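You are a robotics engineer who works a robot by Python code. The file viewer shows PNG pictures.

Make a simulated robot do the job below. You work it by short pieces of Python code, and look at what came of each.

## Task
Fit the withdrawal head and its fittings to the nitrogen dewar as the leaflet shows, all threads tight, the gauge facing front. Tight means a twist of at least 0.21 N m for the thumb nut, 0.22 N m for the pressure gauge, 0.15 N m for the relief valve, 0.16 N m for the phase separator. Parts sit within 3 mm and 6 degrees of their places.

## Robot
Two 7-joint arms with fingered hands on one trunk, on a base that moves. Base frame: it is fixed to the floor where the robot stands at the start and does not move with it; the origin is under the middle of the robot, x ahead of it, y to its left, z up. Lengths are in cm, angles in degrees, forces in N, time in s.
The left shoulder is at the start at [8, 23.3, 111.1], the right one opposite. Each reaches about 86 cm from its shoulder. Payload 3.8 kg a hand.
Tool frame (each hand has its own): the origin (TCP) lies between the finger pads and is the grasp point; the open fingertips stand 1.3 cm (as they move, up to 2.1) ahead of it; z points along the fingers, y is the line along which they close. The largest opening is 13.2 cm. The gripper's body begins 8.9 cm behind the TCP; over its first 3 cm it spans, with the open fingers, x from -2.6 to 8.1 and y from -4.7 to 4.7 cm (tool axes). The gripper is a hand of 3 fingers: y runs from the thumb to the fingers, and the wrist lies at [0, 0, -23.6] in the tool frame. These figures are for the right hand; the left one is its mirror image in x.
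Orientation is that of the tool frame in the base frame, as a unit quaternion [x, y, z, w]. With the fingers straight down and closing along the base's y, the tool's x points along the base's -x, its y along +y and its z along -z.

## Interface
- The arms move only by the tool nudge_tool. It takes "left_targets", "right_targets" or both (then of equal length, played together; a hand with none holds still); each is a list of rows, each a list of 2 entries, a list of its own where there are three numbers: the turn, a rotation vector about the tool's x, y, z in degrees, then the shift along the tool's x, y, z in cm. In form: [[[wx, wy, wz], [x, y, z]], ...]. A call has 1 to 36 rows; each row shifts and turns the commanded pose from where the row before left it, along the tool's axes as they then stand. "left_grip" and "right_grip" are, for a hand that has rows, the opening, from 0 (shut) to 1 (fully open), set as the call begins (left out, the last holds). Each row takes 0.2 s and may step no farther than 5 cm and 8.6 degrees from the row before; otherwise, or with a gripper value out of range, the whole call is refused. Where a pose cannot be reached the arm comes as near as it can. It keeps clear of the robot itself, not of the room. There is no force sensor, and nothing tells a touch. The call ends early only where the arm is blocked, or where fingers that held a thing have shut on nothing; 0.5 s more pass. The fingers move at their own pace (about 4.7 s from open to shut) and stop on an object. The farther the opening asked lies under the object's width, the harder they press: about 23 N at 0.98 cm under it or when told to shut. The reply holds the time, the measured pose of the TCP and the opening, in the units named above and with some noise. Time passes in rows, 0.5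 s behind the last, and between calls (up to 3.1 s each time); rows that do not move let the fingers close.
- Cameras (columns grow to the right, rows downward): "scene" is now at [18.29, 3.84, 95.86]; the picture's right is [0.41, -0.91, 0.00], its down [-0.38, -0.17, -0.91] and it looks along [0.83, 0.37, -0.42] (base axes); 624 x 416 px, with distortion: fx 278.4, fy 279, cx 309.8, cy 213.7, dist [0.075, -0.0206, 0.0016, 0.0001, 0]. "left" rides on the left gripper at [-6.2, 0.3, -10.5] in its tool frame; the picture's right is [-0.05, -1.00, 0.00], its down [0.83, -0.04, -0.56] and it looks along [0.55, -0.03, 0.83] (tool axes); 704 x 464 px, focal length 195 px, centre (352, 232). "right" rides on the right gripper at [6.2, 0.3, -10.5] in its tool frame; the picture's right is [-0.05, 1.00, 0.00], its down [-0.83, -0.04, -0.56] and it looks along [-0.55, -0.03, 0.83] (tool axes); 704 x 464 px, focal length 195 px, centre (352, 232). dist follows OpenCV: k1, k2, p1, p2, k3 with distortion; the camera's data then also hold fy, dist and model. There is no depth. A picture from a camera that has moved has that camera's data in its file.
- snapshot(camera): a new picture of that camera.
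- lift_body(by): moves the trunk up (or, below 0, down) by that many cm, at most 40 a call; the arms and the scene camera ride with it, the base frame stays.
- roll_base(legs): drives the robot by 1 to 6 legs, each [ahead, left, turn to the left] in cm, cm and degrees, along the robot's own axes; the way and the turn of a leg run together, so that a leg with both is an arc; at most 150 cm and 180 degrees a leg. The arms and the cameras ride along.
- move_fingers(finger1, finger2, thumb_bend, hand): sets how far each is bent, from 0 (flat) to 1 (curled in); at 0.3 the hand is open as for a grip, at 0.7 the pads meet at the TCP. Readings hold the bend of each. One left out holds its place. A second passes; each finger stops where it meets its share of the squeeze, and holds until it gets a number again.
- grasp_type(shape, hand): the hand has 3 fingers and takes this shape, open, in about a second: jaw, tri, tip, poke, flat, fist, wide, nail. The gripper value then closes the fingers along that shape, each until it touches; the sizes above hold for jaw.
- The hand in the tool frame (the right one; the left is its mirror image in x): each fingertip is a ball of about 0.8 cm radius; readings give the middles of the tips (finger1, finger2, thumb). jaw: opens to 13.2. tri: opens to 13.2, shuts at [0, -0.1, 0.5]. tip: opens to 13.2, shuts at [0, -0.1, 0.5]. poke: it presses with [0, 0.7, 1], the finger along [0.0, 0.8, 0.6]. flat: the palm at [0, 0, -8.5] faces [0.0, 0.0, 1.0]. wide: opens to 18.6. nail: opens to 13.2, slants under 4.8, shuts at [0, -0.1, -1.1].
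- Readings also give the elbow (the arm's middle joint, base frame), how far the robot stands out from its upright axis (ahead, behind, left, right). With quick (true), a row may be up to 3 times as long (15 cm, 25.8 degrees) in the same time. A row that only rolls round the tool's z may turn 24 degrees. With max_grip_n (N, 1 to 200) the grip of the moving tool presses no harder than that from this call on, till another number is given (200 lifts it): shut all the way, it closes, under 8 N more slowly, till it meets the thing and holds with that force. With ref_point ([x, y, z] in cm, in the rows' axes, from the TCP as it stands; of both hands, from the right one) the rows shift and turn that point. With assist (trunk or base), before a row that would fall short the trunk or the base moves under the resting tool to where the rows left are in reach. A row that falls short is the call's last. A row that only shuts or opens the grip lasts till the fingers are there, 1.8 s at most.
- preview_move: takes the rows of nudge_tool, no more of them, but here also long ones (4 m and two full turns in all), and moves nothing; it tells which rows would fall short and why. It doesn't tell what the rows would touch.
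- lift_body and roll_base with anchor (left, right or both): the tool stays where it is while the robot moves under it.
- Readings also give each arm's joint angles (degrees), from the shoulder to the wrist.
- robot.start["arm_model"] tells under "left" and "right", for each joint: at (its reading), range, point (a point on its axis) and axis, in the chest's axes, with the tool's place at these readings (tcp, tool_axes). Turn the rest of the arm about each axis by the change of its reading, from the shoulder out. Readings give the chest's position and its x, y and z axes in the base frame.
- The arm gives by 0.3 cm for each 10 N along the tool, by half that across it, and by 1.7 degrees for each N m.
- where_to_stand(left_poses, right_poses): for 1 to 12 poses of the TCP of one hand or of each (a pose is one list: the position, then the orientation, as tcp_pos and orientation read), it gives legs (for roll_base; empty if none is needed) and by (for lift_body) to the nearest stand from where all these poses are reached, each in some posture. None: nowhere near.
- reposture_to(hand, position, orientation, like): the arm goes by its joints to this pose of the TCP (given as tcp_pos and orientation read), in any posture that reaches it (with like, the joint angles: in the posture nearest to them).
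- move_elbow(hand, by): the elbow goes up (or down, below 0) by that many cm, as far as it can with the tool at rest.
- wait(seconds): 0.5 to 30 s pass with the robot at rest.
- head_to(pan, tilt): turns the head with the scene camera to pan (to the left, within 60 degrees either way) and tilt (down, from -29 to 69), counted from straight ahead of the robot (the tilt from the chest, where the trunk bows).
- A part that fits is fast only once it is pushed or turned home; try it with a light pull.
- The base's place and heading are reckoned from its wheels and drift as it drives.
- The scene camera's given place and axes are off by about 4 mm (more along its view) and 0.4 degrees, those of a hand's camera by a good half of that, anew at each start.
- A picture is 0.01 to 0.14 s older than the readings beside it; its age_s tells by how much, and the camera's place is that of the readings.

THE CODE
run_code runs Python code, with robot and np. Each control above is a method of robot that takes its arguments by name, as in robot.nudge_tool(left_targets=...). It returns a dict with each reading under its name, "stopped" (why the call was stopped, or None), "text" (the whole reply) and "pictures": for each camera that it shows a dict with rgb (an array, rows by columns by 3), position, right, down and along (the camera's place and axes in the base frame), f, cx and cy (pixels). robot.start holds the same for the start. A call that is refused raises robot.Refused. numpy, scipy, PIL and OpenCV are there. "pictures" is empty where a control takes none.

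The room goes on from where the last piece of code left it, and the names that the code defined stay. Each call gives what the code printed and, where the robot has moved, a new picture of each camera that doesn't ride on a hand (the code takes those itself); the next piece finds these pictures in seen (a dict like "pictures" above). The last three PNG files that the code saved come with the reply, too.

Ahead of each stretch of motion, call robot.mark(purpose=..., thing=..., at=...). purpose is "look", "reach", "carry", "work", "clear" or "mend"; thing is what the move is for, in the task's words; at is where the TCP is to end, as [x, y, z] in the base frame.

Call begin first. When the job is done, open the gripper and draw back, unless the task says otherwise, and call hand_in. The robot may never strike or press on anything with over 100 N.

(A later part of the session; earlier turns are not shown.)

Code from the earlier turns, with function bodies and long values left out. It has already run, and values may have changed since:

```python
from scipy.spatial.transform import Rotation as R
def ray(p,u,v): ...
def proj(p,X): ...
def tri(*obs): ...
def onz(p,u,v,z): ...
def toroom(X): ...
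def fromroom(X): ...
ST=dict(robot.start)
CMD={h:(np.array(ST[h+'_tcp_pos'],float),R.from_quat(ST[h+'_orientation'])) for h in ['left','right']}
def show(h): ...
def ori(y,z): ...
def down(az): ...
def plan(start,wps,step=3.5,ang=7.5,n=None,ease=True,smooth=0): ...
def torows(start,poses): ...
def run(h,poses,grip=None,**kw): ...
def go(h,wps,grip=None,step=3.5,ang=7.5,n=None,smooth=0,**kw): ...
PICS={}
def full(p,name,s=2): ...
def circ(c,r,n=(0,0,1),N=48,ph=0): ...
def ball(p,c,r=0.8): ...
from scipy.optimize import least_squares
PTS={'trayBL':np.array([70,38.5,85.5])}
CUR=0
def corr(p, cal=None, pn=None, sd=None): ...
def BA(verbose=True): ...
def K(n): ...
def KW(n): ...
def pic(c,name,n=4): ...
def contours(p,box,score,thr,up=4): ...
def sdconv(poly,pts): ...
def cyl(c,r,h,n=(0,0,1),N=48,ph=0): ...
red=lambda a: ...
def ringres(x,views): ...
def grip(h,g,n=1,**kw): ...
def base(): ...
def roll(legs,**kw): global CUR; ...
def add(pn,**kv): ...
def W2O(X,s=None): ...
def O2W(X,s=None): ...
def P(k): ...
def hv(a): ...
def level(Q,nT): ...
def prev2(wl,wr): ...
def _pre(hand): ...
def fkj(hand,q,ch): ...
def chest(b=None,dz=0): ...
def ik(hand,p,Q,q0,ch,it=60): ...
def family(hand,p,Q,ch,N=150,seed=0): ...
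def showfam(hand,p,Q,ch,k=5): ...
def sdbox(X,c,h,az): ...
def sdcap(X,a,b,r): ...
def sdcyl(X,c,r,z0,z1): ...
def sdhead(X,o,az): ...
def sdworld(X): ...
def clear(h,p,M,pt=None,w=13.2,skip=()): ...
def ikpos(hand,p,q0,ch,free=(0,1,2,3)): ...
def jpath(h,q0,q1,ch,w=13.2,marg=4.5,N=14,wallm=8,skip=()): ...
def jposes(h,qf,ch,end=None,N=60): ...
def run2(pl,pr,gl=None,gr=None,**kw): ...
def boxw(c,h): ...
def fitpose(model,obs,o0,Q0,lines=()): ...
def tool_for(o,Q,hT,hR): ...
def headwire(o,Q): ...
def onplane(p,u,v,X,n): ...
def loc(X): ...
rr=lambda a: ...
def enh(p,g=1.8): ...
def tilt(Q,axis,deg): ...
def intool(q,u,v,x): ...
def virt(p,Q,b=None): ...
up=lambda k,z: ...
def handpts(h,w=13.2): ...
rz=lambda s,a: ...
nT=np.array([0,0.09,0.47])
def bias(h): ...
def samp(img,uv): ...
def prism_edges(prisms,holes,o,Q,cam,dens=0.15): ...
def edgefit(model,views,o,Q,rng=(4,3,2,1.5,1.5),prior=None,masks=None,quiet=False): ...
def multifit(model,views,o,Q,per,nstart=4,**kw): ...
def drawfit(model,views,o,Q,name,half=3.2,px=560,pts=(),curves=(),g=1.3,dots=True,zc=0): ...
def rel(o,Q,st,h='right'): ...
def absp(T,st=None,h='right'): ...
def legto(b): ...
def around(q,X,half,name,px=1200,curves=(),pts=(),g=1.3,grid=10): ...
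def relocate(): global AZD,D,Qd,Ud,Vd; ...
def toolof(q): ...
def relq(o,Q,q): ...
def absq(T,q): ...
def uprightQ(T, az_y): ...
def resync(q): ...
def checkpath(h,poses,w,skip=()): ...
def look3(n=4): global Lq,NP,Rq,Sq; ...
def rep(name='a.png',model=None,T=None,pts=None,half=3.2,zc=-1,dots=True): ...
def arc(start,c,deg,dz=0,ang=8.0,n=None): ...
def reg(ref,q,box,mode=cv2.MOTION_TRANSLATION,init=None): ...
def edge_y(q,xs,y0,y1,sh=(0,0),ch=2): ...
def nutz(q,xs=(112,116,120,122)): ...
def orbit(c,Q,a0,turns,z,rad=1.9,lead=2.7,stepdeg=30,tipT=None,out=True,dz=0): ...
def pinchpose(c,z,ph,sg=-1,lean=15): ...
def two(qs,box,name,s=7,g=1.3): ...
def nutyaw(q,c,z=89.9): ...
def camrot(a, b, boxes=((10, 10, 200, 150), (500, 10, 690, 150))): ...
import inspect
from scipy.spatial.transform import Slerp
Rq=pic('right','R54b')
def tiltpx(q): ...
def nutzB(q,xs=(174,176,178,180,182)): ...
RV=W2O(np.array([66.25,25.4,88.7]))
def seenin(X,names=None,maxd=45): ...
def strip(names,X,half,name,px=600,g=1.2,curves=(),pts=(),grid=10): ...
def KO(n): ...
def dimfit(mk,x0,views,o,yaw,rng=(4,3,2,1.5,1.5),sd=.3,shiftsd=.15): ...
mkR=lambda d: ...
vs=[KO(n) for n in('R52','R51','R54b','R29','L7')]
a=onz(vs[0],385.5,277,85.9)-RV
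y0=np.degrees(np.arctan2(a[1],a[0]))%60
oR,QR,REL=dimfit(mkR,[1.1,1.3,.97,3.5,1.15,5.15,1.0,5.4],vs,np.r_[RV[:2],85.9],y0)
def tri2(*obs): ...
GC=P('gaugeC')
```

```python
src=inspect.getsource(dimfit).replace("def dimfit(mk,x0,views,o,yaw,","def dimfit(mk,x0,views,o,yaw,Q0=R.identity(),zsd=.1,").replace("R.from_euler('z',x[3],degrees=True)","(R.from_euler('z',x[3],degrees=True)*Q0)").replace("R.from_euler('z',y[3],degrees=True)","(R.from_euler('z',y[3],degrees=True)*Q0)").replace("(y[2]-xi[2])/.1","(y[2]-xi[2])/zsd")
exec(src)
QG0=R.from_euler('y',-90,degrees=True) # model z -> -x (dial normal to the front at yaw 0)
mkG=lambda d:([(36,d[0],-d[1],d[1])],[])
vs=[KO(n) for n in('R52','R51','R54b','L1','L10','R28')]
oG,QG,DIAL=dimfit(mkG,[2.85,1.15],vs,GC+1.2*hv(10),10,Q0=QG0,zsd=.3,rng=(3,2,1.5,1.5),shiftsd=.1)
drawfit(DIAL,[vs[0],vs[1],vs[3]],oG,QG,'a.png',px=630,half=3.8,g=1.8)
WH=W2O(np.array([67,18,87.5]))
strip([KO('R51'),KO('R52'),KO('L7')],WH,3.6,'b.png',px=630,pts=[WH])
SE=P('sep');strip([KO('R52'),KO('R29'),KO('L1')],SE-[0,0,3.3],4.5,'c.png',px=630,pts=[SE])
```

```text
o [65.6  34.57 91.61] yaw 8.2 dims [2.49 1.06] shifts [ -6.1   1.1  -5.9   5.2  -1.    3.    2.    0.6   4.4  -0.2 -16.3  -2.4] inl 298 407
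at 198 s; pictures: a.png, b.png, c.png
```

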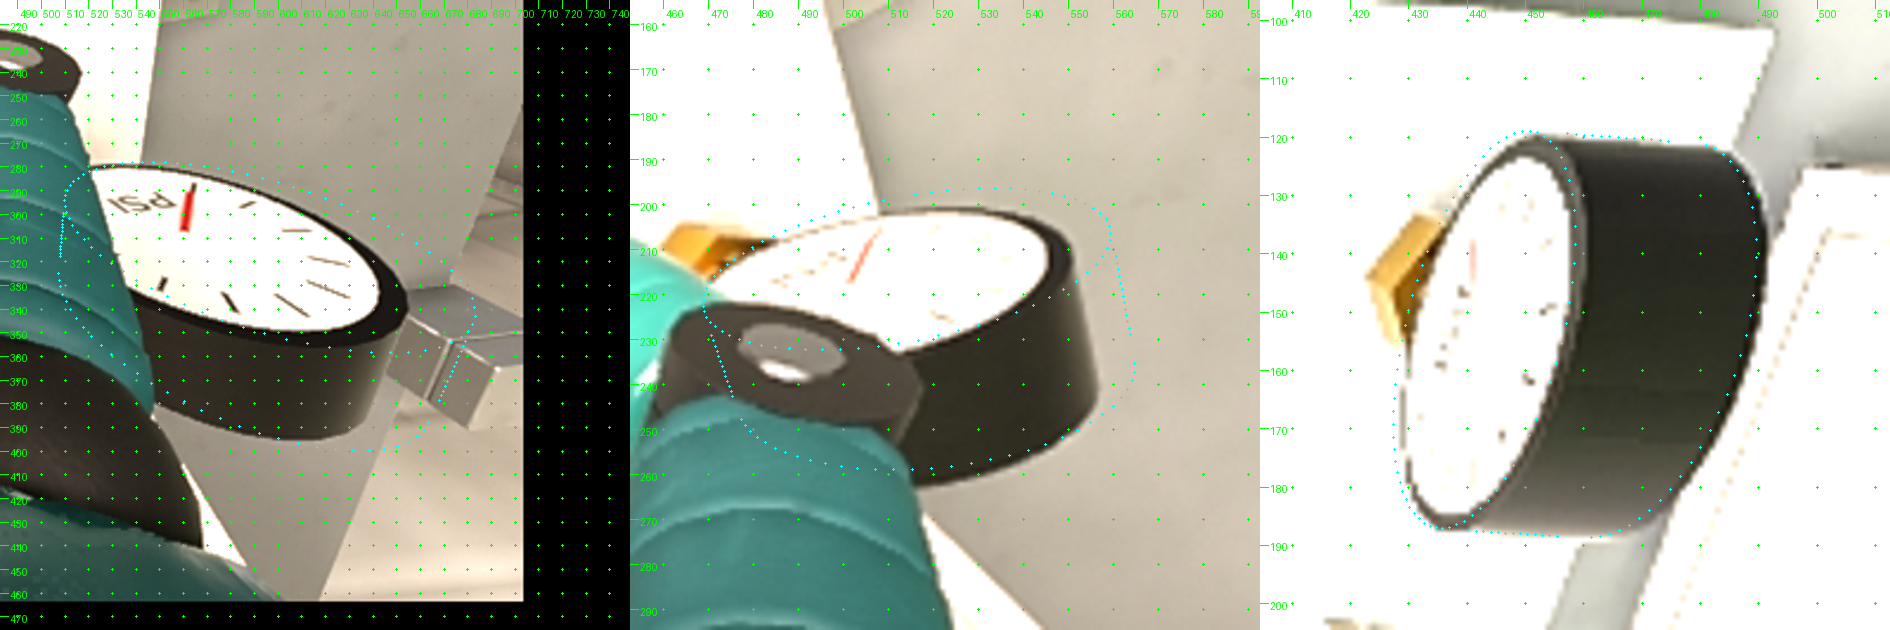

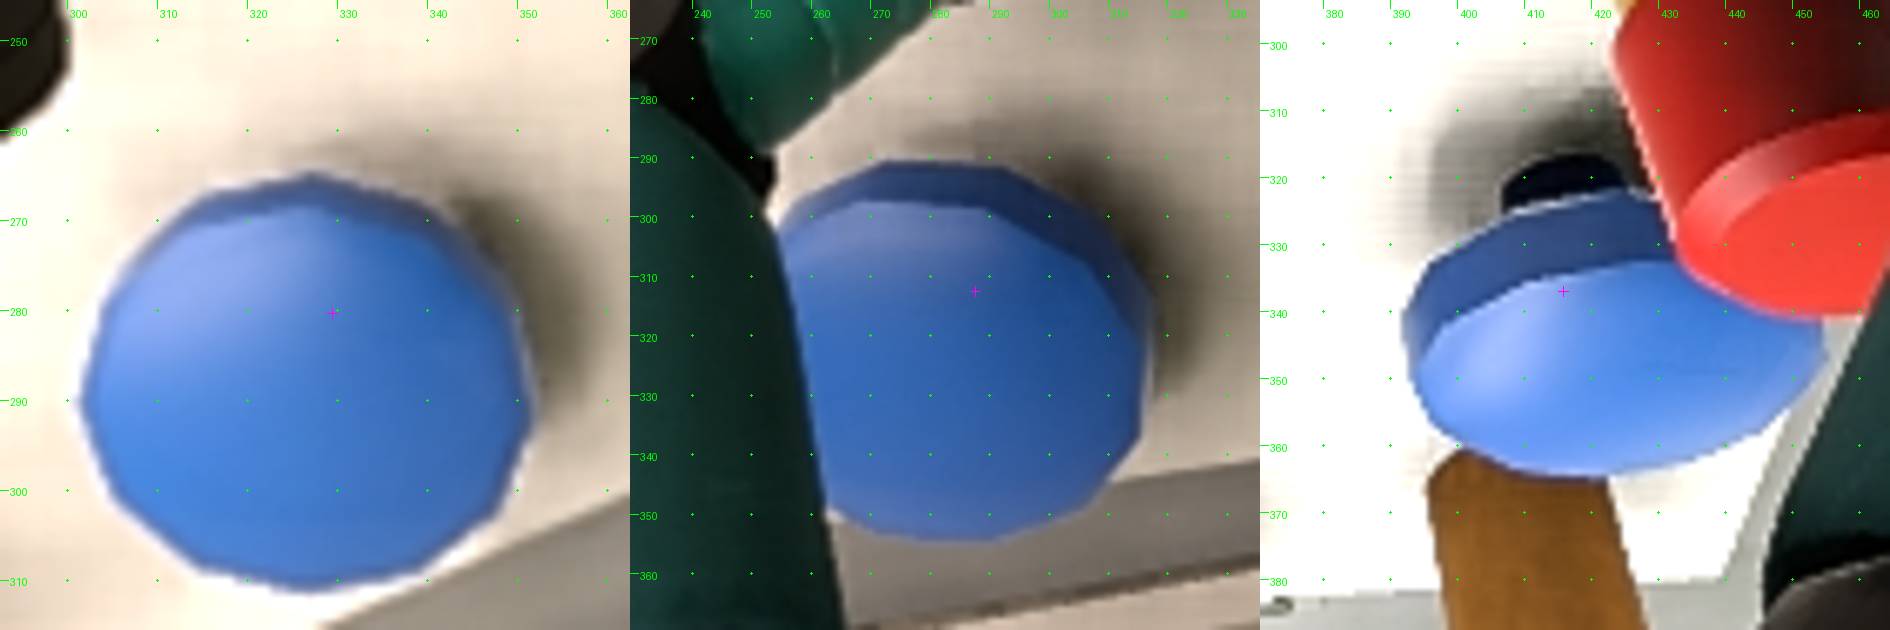

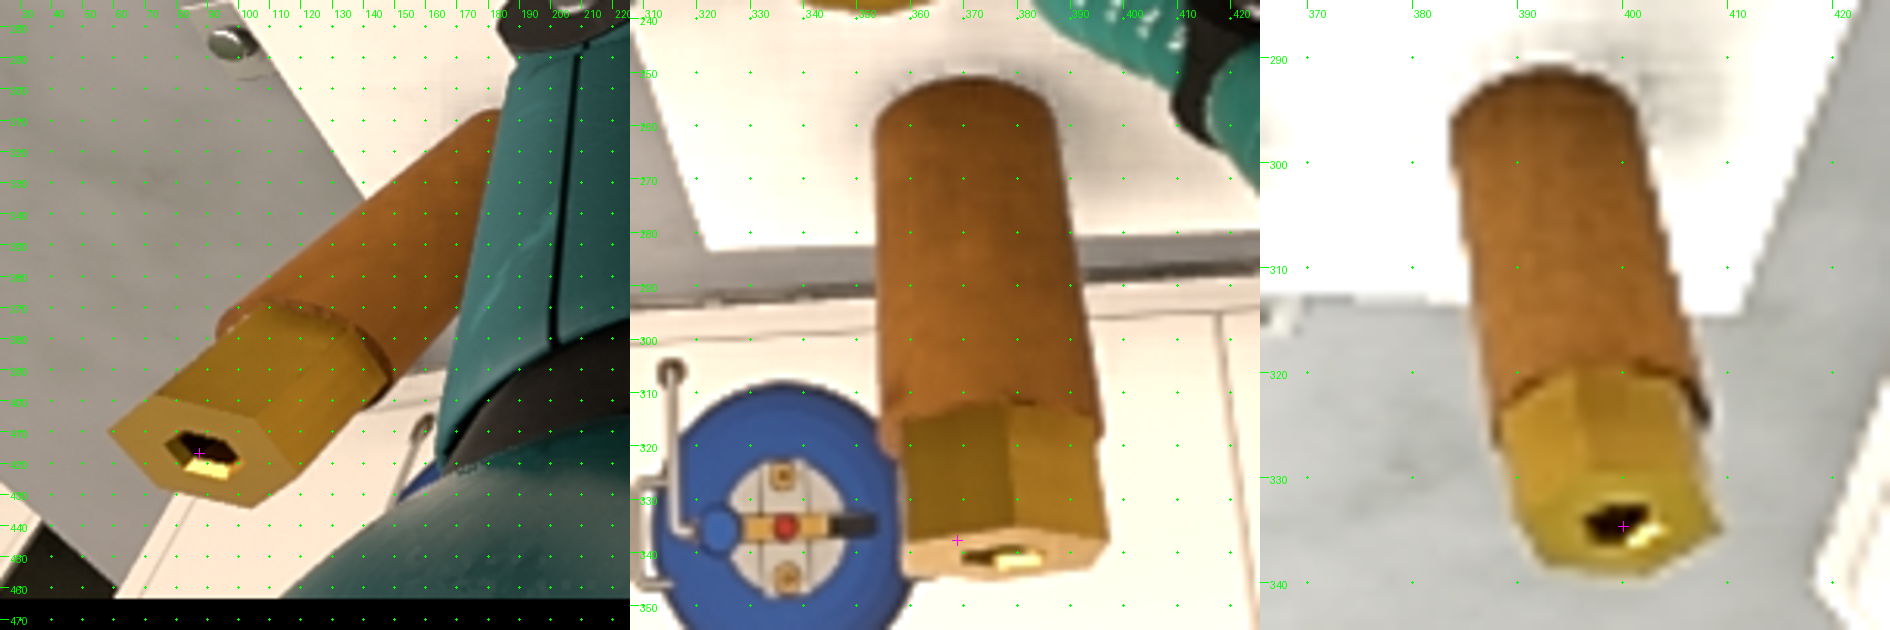

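```python
vs=[KO(n) for n in('R52','R51','R54b','L1','L10')]
oG,QG,DIAL=dimfit(mkG,[2.55,1.1],vs,GC+1.15*hv(8),8,Q0=QG0,zsd=.1,rng=(5,4,3,2,1.5,1.5),shiftsd=.05)
drawfit(DIAL,[vs[0],vs[1],vs[3]],oG,QG,'a.png',px=630,half=3.8,g=1.8)
mkW=lambda d:([(12,d[0],-d[1],0)],[])
vs=[KO(n) for n in('R52','R51','R54b','L7','L1')]
w0=tri2(('R51',326.5,289.7),('R52',285.5,327.5),('L7',423,349));a=onz(vs[1],326.5,268.3,w0[2])-w0
oW,QW,WHE=dimfit(mkW,[2.4,.9],vs,w0,np.degrees(np.arctan2(a[1],a[0]))%30,zsd=.2,rng=(3,2,1.5,1.5),shiftsd=.05)
drawfit(WHE,[vs[0],vs[1],vs[3]],oW,QW,'b.png',px=630,half=3.4,curves=[circ(np.r_[oW[:2],85.9],.8)])
mkS=lambda d:([(24,d[0],-d[1],-d[2]),(6,d[3],-d[2],0)],[])
vs=[KO(n) for n in('R52','R54b','L1','R29')];a=onz(vs[0],58,409.5,SE[2])-SE
oS,QS,SEP=dimfit(mkS,[1.35,6.8,1.6,1.2],vs,SE,np.degrees(np.arctan2(a[1],a[0]))%60,zsd=.1,rng=(5,4,3,2,1.5,1.5),shiftsd=.1)
drawfit(SEP,[vs[0],vs[2],vs[3]],oS,QS,'c.png',px=630,half=4.4,zc=-3.3)
```

```text
o [65.37 34.96 91.19] yaw 7.7 dims [2.46 1.15] shifts [-21.4  10.9  -7.8  11.8 -13.1  11.7   4.4   7.6   8.7   7.9] inl 331 466
tri [68.29 18.94 88.43] room [69.23  8.43 88.43] miss [0.21, 0.22, 0.04]
o [68.54 18.68 88.23] yaw 7.8 dims [2.59 0.79] shifts [-0.  -0.1 -0.9  0.3 -0.9  0.9 -1.1  0.9 -0.8 -0. ] inl 499 553
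o [69.64 10.36 92.84] yaw 5.8 dims [1.54 6.4  1.46 1.47] shifts [ 0.3 -2.4 -3.4  0.6 -0.9 -0.2  3.2  1. ] inl 563 708
at 198 s; pictures: a.png, b.png, c.png
```

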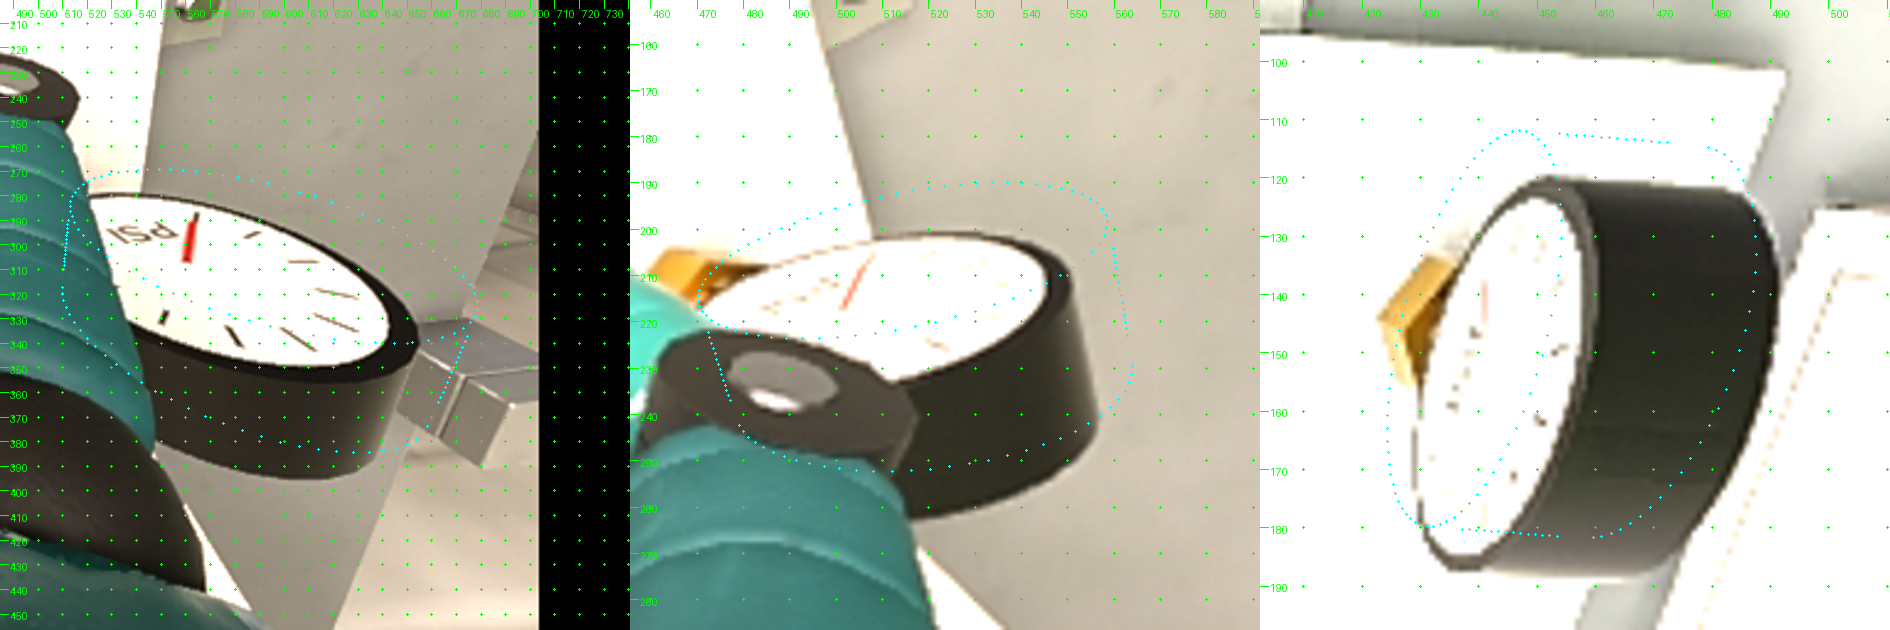

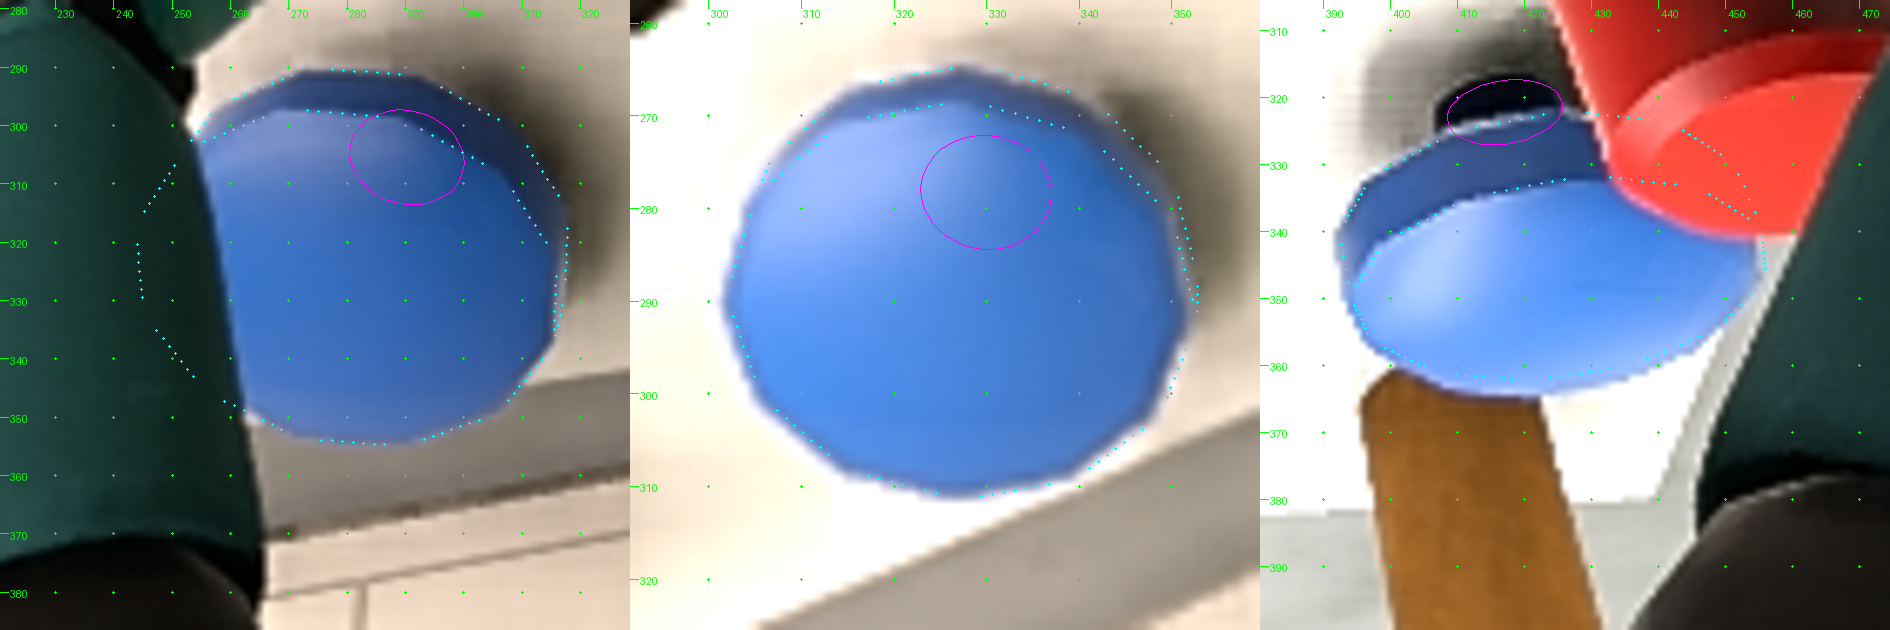

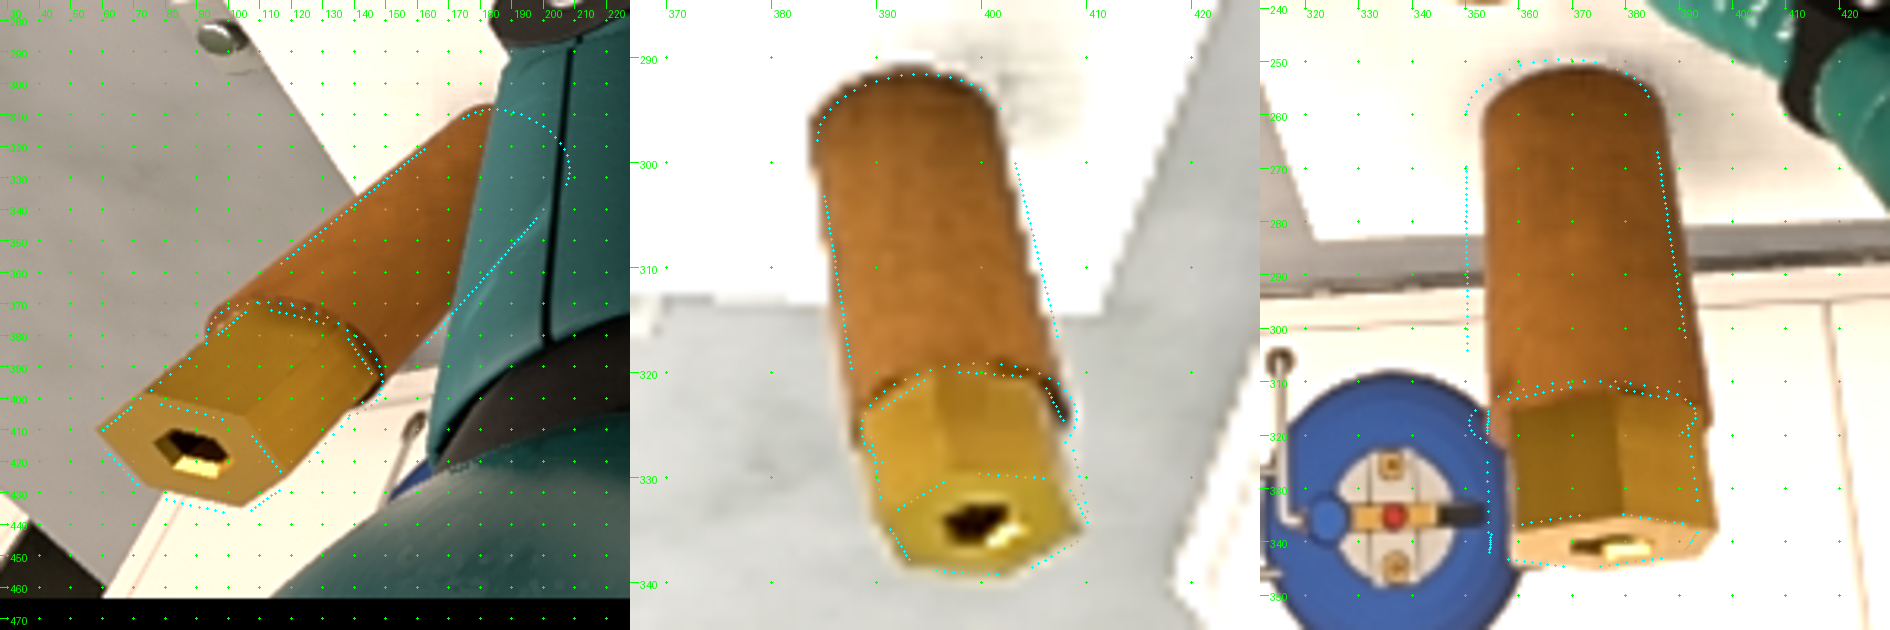

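```python
oG=GC+1.15*hv(7.9);oR=np.array([67.3,26.56,85.9])
OBST={'t_gauge':lambda X:sdgauge(X,oG,7.9),'t_relief':lambda X:sdcyl(X,oR,1.28,85.9,91.1),'t_wheel':lambda X:sdcyl(X,oW,2.6,85.9,88.4),'t_sep':lambda X:sdcyl(X,oS,1.55,85.9,92.8)}
def sdgauge(X,c,az):
    d=X-c;a=d@hv(az);r=np.linalg.norm(d-a[:,None]*hv(az),axis=1);q=np.stack([r-2.65,np.abs(a)-1.17],1)
    return np.minimum(np.linalg.norm(np.maximum(q,0),axis=1)+np.minimum(q.max(1),0),sdcyl(X,c,1.4,c[2]-5.2,c[2]-2.5))
if 'sdworld0' not in globals(): sdworld0=sdworld
LB=W2O(fromroom([77.3,5.5,85.6]))
def sdworld(X):
    d=sdworld0(X);Xs=X-np.outer(np.clip(X[:,2]-85.6,0,30)*.2,hv(7.9))
    d['leaflet']=sdbox(Xs,LB+7*hv(7.9)+[0,0,14.4],[7,22,15],7.9)
    for k,f in OBST.items(): d[k]=f(X)
    return d
def toppose(c,z,az,t=None):
    Q=down(az);return np.r_[c[:2],z]-Q.apply(nT if t is None else t),Q
for az in (100,115,130,145,160,175):
    p,Q=toppose(oR,90.1,az);print(az,[clear('right',p+[0,0,dz],Q.as_matrix(),None,4.2,('t_relief',)) for dz in(0,2,4)])
ch=chest()
for az in (140,):showfam('right',*toppose(oR,90.1,az),ch,3)
PR=P('h_portR');print(PR)
for az in (275,180,-45):print(az);showfam('right',*toppose(PR,100,az),ch,3)
```

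```text
100 [(np.float64(0.7), 't_gauge'), (np.float64(1.6), 't_gauge'), (np.float64(2.6), 't_gauge')]
115 [(np.float64(0.5), 't_gauge'), (np.float64(1.4), 't_gauge'), (np.float64(2.4), 't_gauge')]
130 [(np.float64(0.7), 't_gauge'), (np.float64(1.5), 't_gauge'), (np.float64(2.4), 't_gauge')]
145 [(np.float64(1.2), 't_gauge'), (np.float64(1.8), 't_gauge'), (np.float64(2.6), 't_gauge')]
160 [(np.float64(2.1), 't_gauge'), (np.float64(2.4), 't_gauge'), (np.float64(3.0), 't_gauge')]
175 [(np.float64(3.0), 't_gauge'), (np.float64(3.0), 't_gauge'), (np.float64(3.6), 't_gauge')]
    1 [ -11.   59.   45.   96. -119.  114.   49.] elb [ 42.  19. 104.] m 1.0
    1 [  97.  125. -122.   97.  -75.   61.   52.] elb [ 44.  18. 128.] m 22.0
    1 [158.  87. 140.  94. -22.  33.  21.] elb [ 54.  26. 138.] m 7.0
    -1 [ -10.   58.   45.   96.   60. -115. -131.] elb [ 43.  19. 103.] m 0.0
    -1 [  89.  124. -117.   97.  108.  -59. -128.] elb [ 44.  18. 129.] m 23.0
    -1 [ 155.   85.  141.   94.  162.  -33. -162.] elb [ 55.  27. 138.] m 2.0
[61.937 91.479 96.23 ]
275
    1 [  79.   29.  -43.   86. -107.  114.   -1.] elb [ 69.  55. 113.] m 1.0
    1 [ 96.  40. -71.  87. -86.  92.   1.] elb [ 70.  53. 123.] m 23.0
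    1 [ 141.   23. -147.   86.  -14.   49.  -35.] elb [ 58.  63. 141.] m 0.0
    -1 [ 123.   39. -114.   87.  125.  -65.  171.] elb [ 66.  56. 135.] m 1.0
    -1 [ 124.   38. -115.   87.  126.  -64.  171.] elb [ 66.  56. 136.] m 1.0
    -1 [ 131.   34. -126.   86.  138.  -57.  164.] elb [ 64.  58. 138.] m 8.0
180
    1 [  80.   30.  -45.   86. -106.  113.   94.] elb [ 69.  55. 113.] m 2.0
    1 [103.  42. -83.  87. -78.  85.  95.] elb [ 70.  53. 126.] m 30.0
    1 [ 140.   24. -144.   86.  -18.   50.   63.] elb [ 59.  62. 141.] m 3.0
    -1 [  79.   28.  -42.   86.   72. -115.  -87.] elb [ 69.  55. 112.] m 0.0
    -1 [ 95.  40. -70.  87.  94. -93. -84.] elb [ 70.  52. 122.] m 22.0
    -1 [ 141.   23. -146.   86.  164.  -50. -118.] elb [ 59.  63. 141.] m 0.0
-45
    1 [  79.   29.  -43.   86. -107.  114.  -41.] elb [ 69.  55. 113.] m 1.0
    1 [101.  41. -79.  87. -80.  87. -39.] elb [ 70.  53. 125.] m 28.0
    1 [ 139.   27. -140.   86.  -24.   51.  -68.] elb [ 60.  61. 141.] m 7.0
    -1 [  82.   32.  -49.   86.   78. -109.  140.] elb [ 70.  54. 115.] m 6.0
    -1 [  89.   37.  -61.   87.   87. -100.  142.] elb [ 70.  53. 119.] m 15.0
    -1 [ 140.   25. -143.   86.  160.  -50.  109.] elb [ 59.  62. 141.] m 4.0
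at 198 s; pictures: none, as the robot has not moved
```

```python
pg,Qg=toppose(oR,89.95,150)
p0,Q0=CMD['right'];sl=Slerp([0,1],R.concatenate([Q0,Qg]))
wps=[(p0+[-1,-.3,6],Q0),(np.array([55,85.0,100.0]),sl(.05)),(np.array([60,55,101.0]),sl(.5)),(np.array([66,31,99.5]),sl(.95)),(pg+[0,0,5],Qg)]
poses=plan(CMD['right'],wps,step=4.5,smooth=2)
print(len(poses));checkpath('right',poses,4.2)
r=robot.preview_move(right_targets=torows(CMD['right'],poses));print(r['text'])
if 'every row is in reach' in r['text']:
    robot.mark(purpose='reach',thing='relief valve',at=[float(v) for v in pg])
    run('right',poses,max_grip_n=12);show('right');look3();full(Rq,'a.png')
    REL=([(6,1.17,0,1.2),(24,1.07,1.2,3.36),(24,1.28,3.36,4.94),(24,1.09,5.13,5.15)],[])
    o,Qn,_=edgefit(REL,[Rq],oR,QR,prior=np.array([1,1,.05,.2,.2,3]),rng=(6,4,3,2,1.5))
    drawfit(REL,[Rq],o,Qn,'b.png',px=800,zc=3)
```

```text
18
min clearance (np.float64(2.6), 'bar') [np.float64(2.6), np.float64(3.4), np.float64(4.4), np.float64(4.0), np.float64(4.6), np.float64(5.0), np.float64(7.4), np.float64(10.6), np.float64(10.6), np.float64(10.6), np.float64(10.5), np.float64(10.8), np.float64(8.1), np.float64(5.7), np.float64(4.7), np.float64(3.7), np.float64(2.9), np.float64(3.1)]
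every row is in reach
right fingertips at the last pose, as now bent (base frame): [[63.9, 27.0, 94.9], [65.3, 28.9, 94.9], [69.8, 24.9, 95.0]]
t=201.6 right pos [66.9  26.23 95.32] y [-0.866  0.5   -0.002] z [ 0.001 -0.002 -1.   ] w 4.28 q [66.7, 127.2, -93.1, 99.1, 115.0, -61.8, -141.0] elb [40.09, 24.66, 131.88]
   tips [[1.24, 2.97, 0.51], [-1.21, 2.81, 0.51], [-0.01, -2.99, 0.42]] bend [0.57, 0.58, 0.57] err [-0.48 -0.28 -0.1 ] [-0.1  -0.06  0.  ]
pic 70 tool [66.83 26.24 95.62] err [-0.55 -0.28  0.2 ] [0.01 0.   0.12]
fit [67.23 26.55 86.24] axis tilt deg [-0.1  0.3] yaw 7.7 inl 118 / 153 shift [] sd [0.02 0.02 0.05 0.2  0.16 1.89]
at 202 s; pictures: scene, a.png, b.png
```

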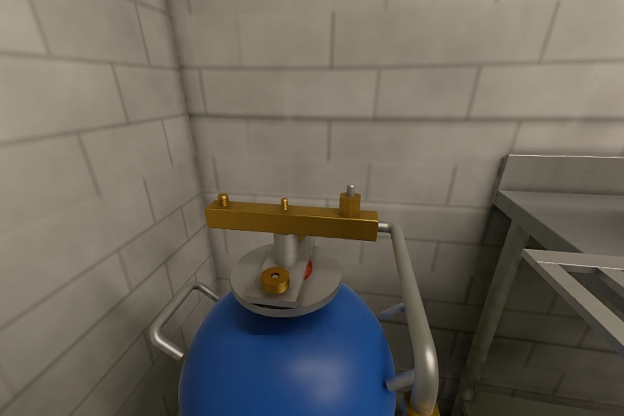

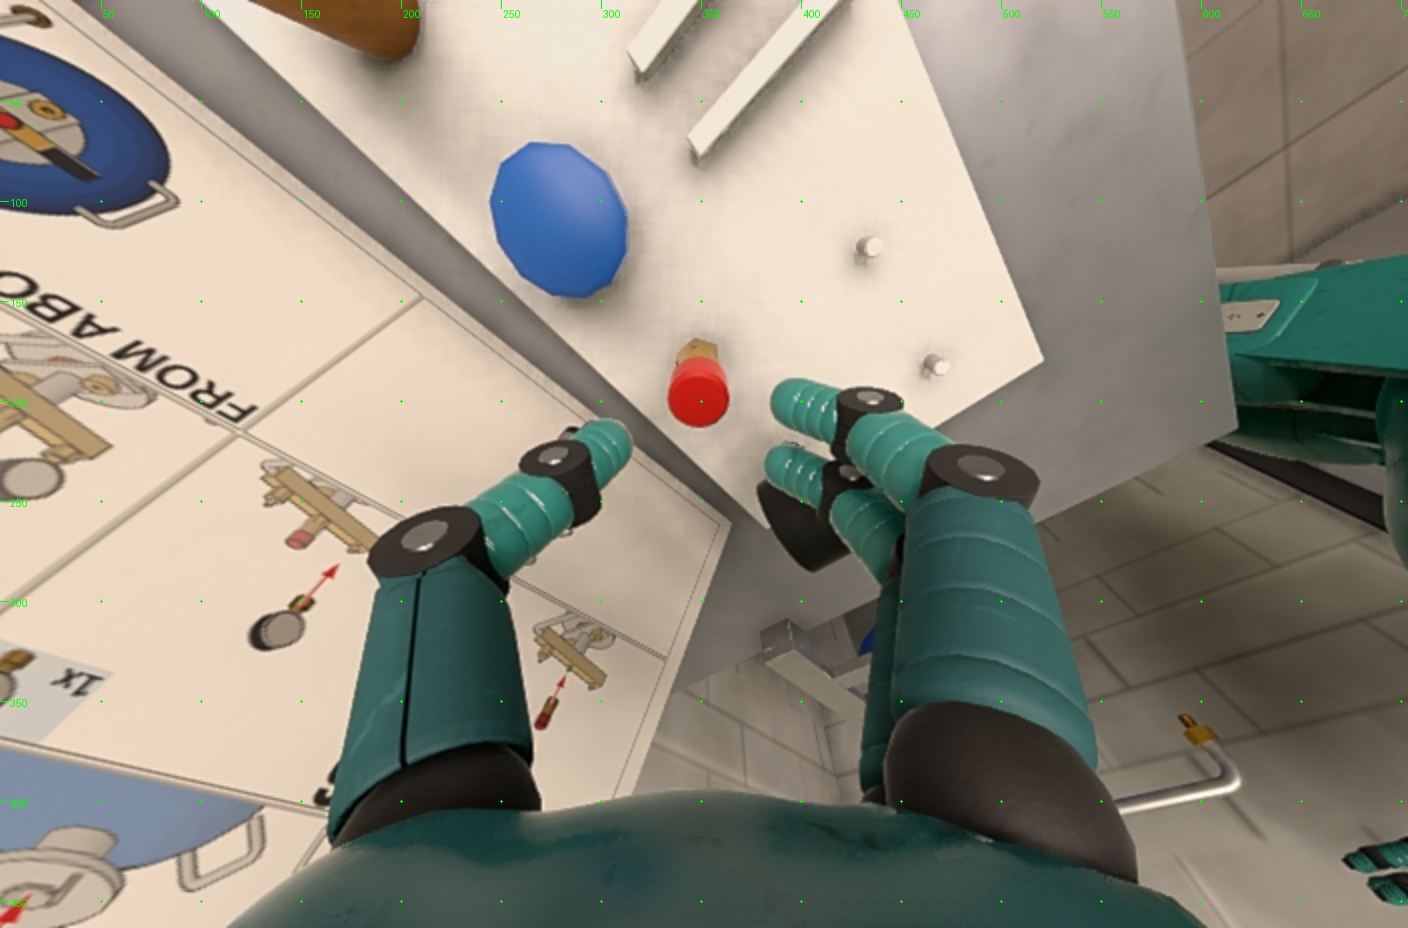

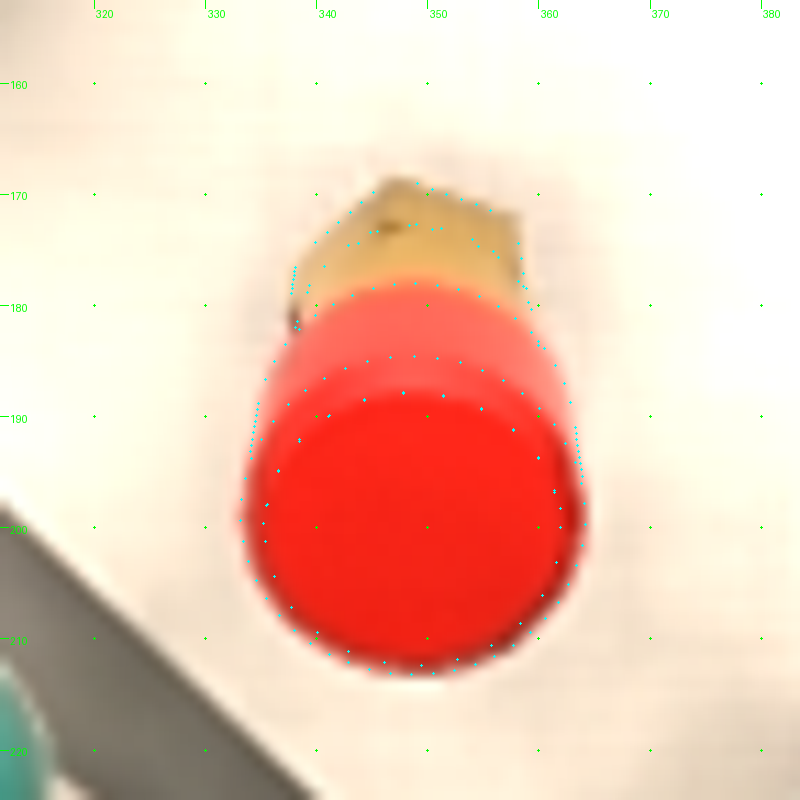

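```python
print(ST['chest position'],ST['robot x, y, heading'])
p,Q=CMD['right'];CMD['right']=(p+[-.5,-.28,0.05],Q)
pg,Qg=toppose(np.array([67.26,26.55]),90.05,150)
go('right',[(pg,Qg)],step=2.2);look3()
o,Qn,_=edgefit(REL,[Rq],oR+[0,0,.15],QR,prior=np.array([1,1,.1,.2,.2,3]),rng=(6,4,3,2,1.5))
print('in tool',relq(o+[0,0,4.05],Qn,Rq)[0])
drawfit(REL,[Rq],o,Qn,'b.png',px=800,zc=3);full(Rq,'a.png')
```

```text
[15.74, 71.88, 118.35] [17.2, 72.65, 29.3]
t=202.7 right pos [67.55 26.58 90.46] y [-0.865  0.501 -0.004] z [ 0.004 -0.002 -1.   ] w 4.28 q [64.2, 121.8, -97.6, 97.7, 114.7, -53.7, -140.1] elb [42.45, 25.41, 130.77]
   tips [[1.24, 2.97, 0.51], [-1.21, 2.81, 0.51], [-0.01, -2.99, 0.42]] bend [0.57, 0.58, 0.57] err [ 0.21  0.07 -0.06] [-0.14 -0.21 -0.1 ]
pic 71 tool [67.52 26.66 90.56] err [0.18 0.15 0.04] [-0.21 -0.09 -0.16]
fit [67.24 26.6  86.13] axis tilt deg [0.  0.3] yaw 8.1 inl 140 / 163 shift [] sd [0.01 0.01 0.03 0.14 0.12 1.38]
in tool [0.19  0.211 0.38 ]
at 203 s; pictures: scene, b.png, a.png
```

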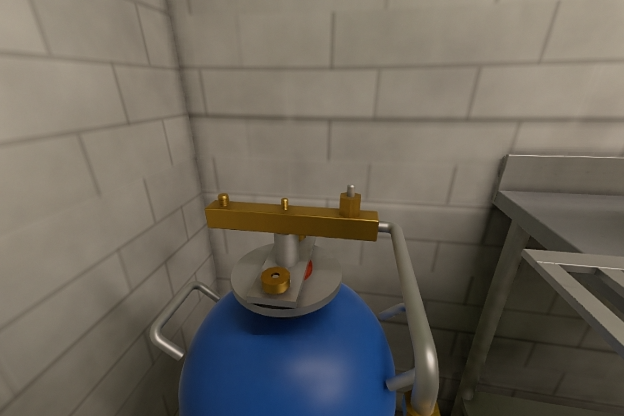

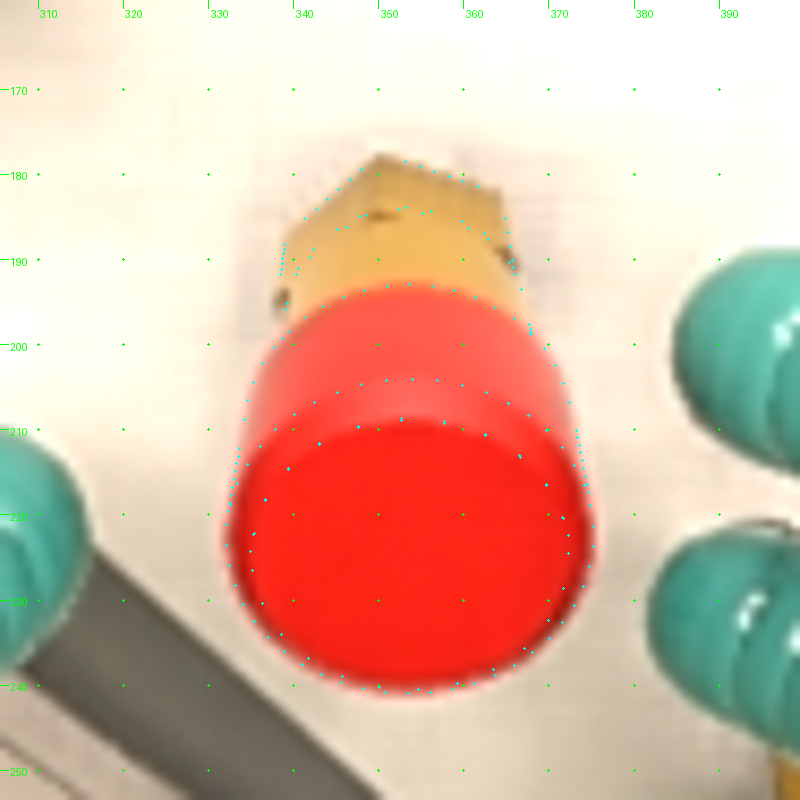

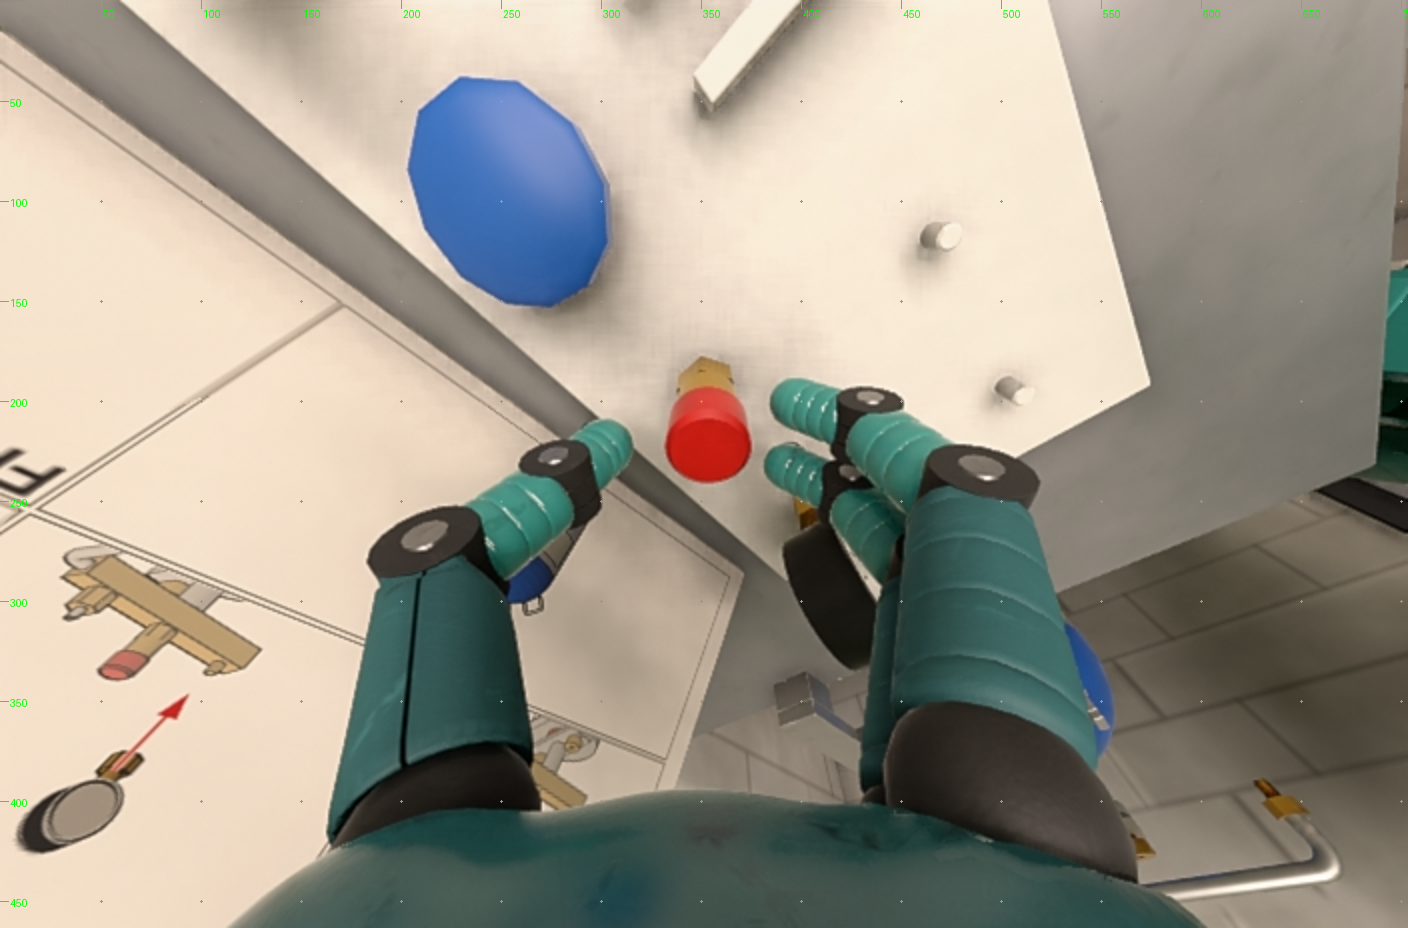

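```python
p,Q=CMD['right'];CMD['right']=(p+[.3,.17,0],Q);p,Q=CMD['right']
p1=p+Q.apply([.19,.09,-.03])
run('right',[[p1,Q]]*6,grip=0,max_grip_n=12);show('right');look3()
o,Qn,_=edgefit(REL,[Rq],o,Qn,prior=np.array([1,1,.1,3,3,3]),rng=(4,3,2,1.5))
print('in tool',relq(o+Qn.apply([0,0,4.05]),Qn,Rq)[0])
drawfit(REL,[Rq],o,Qn,'b.png',px=800,zc=3)
```

```text
t=204.4 right pos [67.46 26.48 90.43] y [-0.865  0.501 -0.006] z [ 0.005 -0.004 -1.   ] w 1.86 q [64.1, 122.1, -97.7, 98.0, 114.7, -53.6, -140.1] elb [42.65, 24.97, 130.77]
   tips [[1.18, 1.76, 0.55], [-1.25, 1.72, 0.47], [-0.1, -1.65, 0.32]] bend [0.64, 0.65, 0.65] err [-0.01 -0.08 -0.12] [-0.24 -0.27 -0.1 ]
pic 72 tool [67.41 26.49 90.58] err [-0.06 -0.06  0.03] [-0.11 -0.11 -0.1 ]
fit [67.25 26.47 86.15] axis tilt deg [-0.7  0.6] yaw 8.0 inl 119 / 142 shift [] sd [0.01 0.01 0.03 0.15 0.17 1.22]
in tool [0.078 0.192 0.382]
at 204 s; pictures: scene, b.png
```

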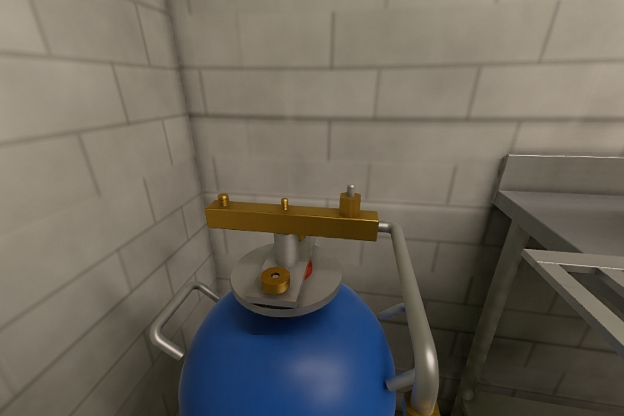

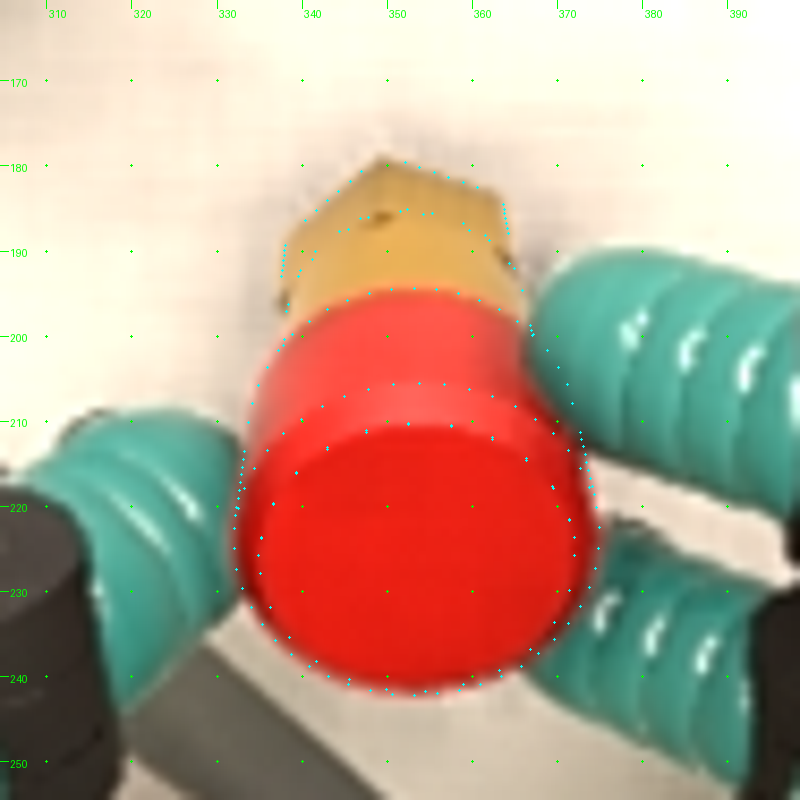

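```python
TR=relq(o,Qn,Rq);print(TR[0])
Qh=down(256);hov=PR+[0,0,1.1]-Qh.apply(TR[0])
p0,Q0=CMD['right']
wps=[(p0+[-.5,.5,9],Q0),(np.array([66,36,103.5]),down(155)),(np.array([64,58,105]),down(180)),(np.array([62.5,84,105]),down(240)),(hov+[0,0,2],Qh),(hov,Qh)]
poses=[[p0,Q0],[p0+[0,0,.5],Q0],[p0+[0,0,1.6],Q0]]+plan((p0+[0,0,1.6],Q0),wps,step=4.5,ang=8.2,smooth=2)
print(len(poses));checkpath('right',poses,1.9,skip=('t_relief',))
def partclear(poses,T,pts,skip=()):
    out=[]
    for p,Q in poses:
        X=p+Q.apply(T[0]+T[1].apply(np.array(pts)[:,:3]));d={k:(v-np.array(pts)[:,3]).min() for k,v in sdworld(X).items() if k not in skip};k=min(d,key=d.get);out.append((round(float(d[k]),1),k))
    print('part',out)
partclear(poses,TR,[[0,0,1,1.4]],('t_relief','table'))
r=robot.preview_move(right_targets=torows(CMD['right'],poses));print(r['text'])
```

```text
[0.091 0.139 4.432]
23
min clearance (np.float64(1.8), 't_gauge') [np.float64(1.8), np.float64(2.0), np.float64(2.4), np.float64(3.1), np.float64(4.3), np.float64(5.7), np.float64(7.3), np.float64(7.2), np.float64(7.4), np.float64(9.7), np.float64(13.2), np.float64(14.7), np.float64(14.8), np.float64(14.9), np.float64(14.9), np.float64(12.6), np.float64(10.0), np.float64(7.4), np.float64(5.7), np.float64(5.4), np.float64(4.8), np.float64(4.4), np.float64(4.2)]
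part [(4.0, 't_wheel'), (4.0, 't_wheel'), (4.0, 't_wheel'), (3.6, 't_gauge'), (3.2, 't_gauge'), (3.1, 't_gauge'), (3.7, 't_gauge'), (5.6, 't_gauge'), (8.4, 't_gauge'), (11.9, 't_gauge'), (11.3, 'fork'), (11.2, 'fork'), (11.3, 'fork'), (11.4, 'fork'), (11.9, 'fork'), (10.5, 'pipe'), (8.1, 'pipe'), (5.9, 'valve'), (3.1, 'valve'), (1.8, 'valve'), (1.7, 'valve'), (2.5, 'ports'), (0.8, 'ports')]
every row is in reach
right fingertips at the last pose, as now bent (base frame): [[62.7, 89.7, 101.2], [60.4, 90.4, 101.2], [62.4, 93.4, 101.3]]
at 204 s; pictures: scene
```

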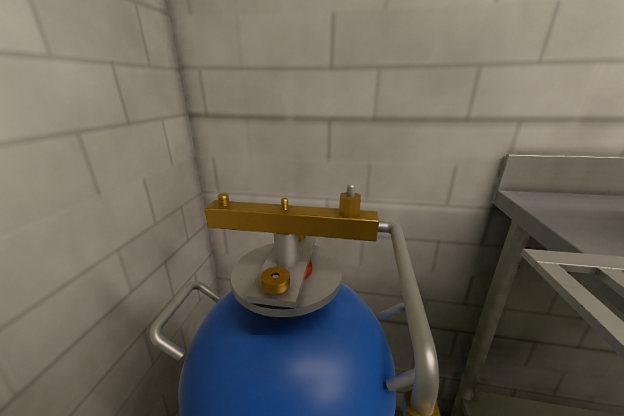

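```python
robot.mark(purpose='carry',thing='relief valve',at=[float(v) for v in hov-[0,0,1.8]])
run('right',poses);show('right');look3()
o1,Q1=absq(TR,Rq)
o1,Q1,_=edgefit(REL,[Rq,Sq,Lq],o1,Q1,prior=np.array([.3,.3,.3,8,8,10]),rng=(4,3,2,1.5,1.5))
drawfit(REL,[Rq,Sq,Lq],o1,Q1,'a.png',px=630,zc=1.8,half=4,pts=[PR],g=1.5)
```

```text
t=209.5 right pos [ 62.13  91.81 101.39] y [-0.242 -0.97  -0.002] z [ 0.002  0.002 -1.   ] w 1.87 q [94.9, 38.6, -67.9, 85.0, 93.0, -95.5, -160.2] elb [62.1, 62.22, 122.16]
   tips [[1.17, 1.84, 0.41], [-1.14, 1.65, 0.43], [-0.1, -1.65, 0.32]] bend [0.64, 0.65, 0.65] err [ 0.25  0.17 -0.37] [ 0.1  -0.13 -0.01]
pic 73 tool [ 62.2   91.63 101.46] err [ 0.32 -0.   -0.31] [-0.16 -0.06 -0.07]
fit [62.33 91.48 97.1 ] axis tilt deg [-0.9 -0.7] yaw 112.6 inl 249 / 371 shift [-1.2  0.2 -0.5 -0.8] sd [0.02 0.01 0.03 0.15 0.18 1.4 ]
at 209 s; pictures: scene, a.png
```

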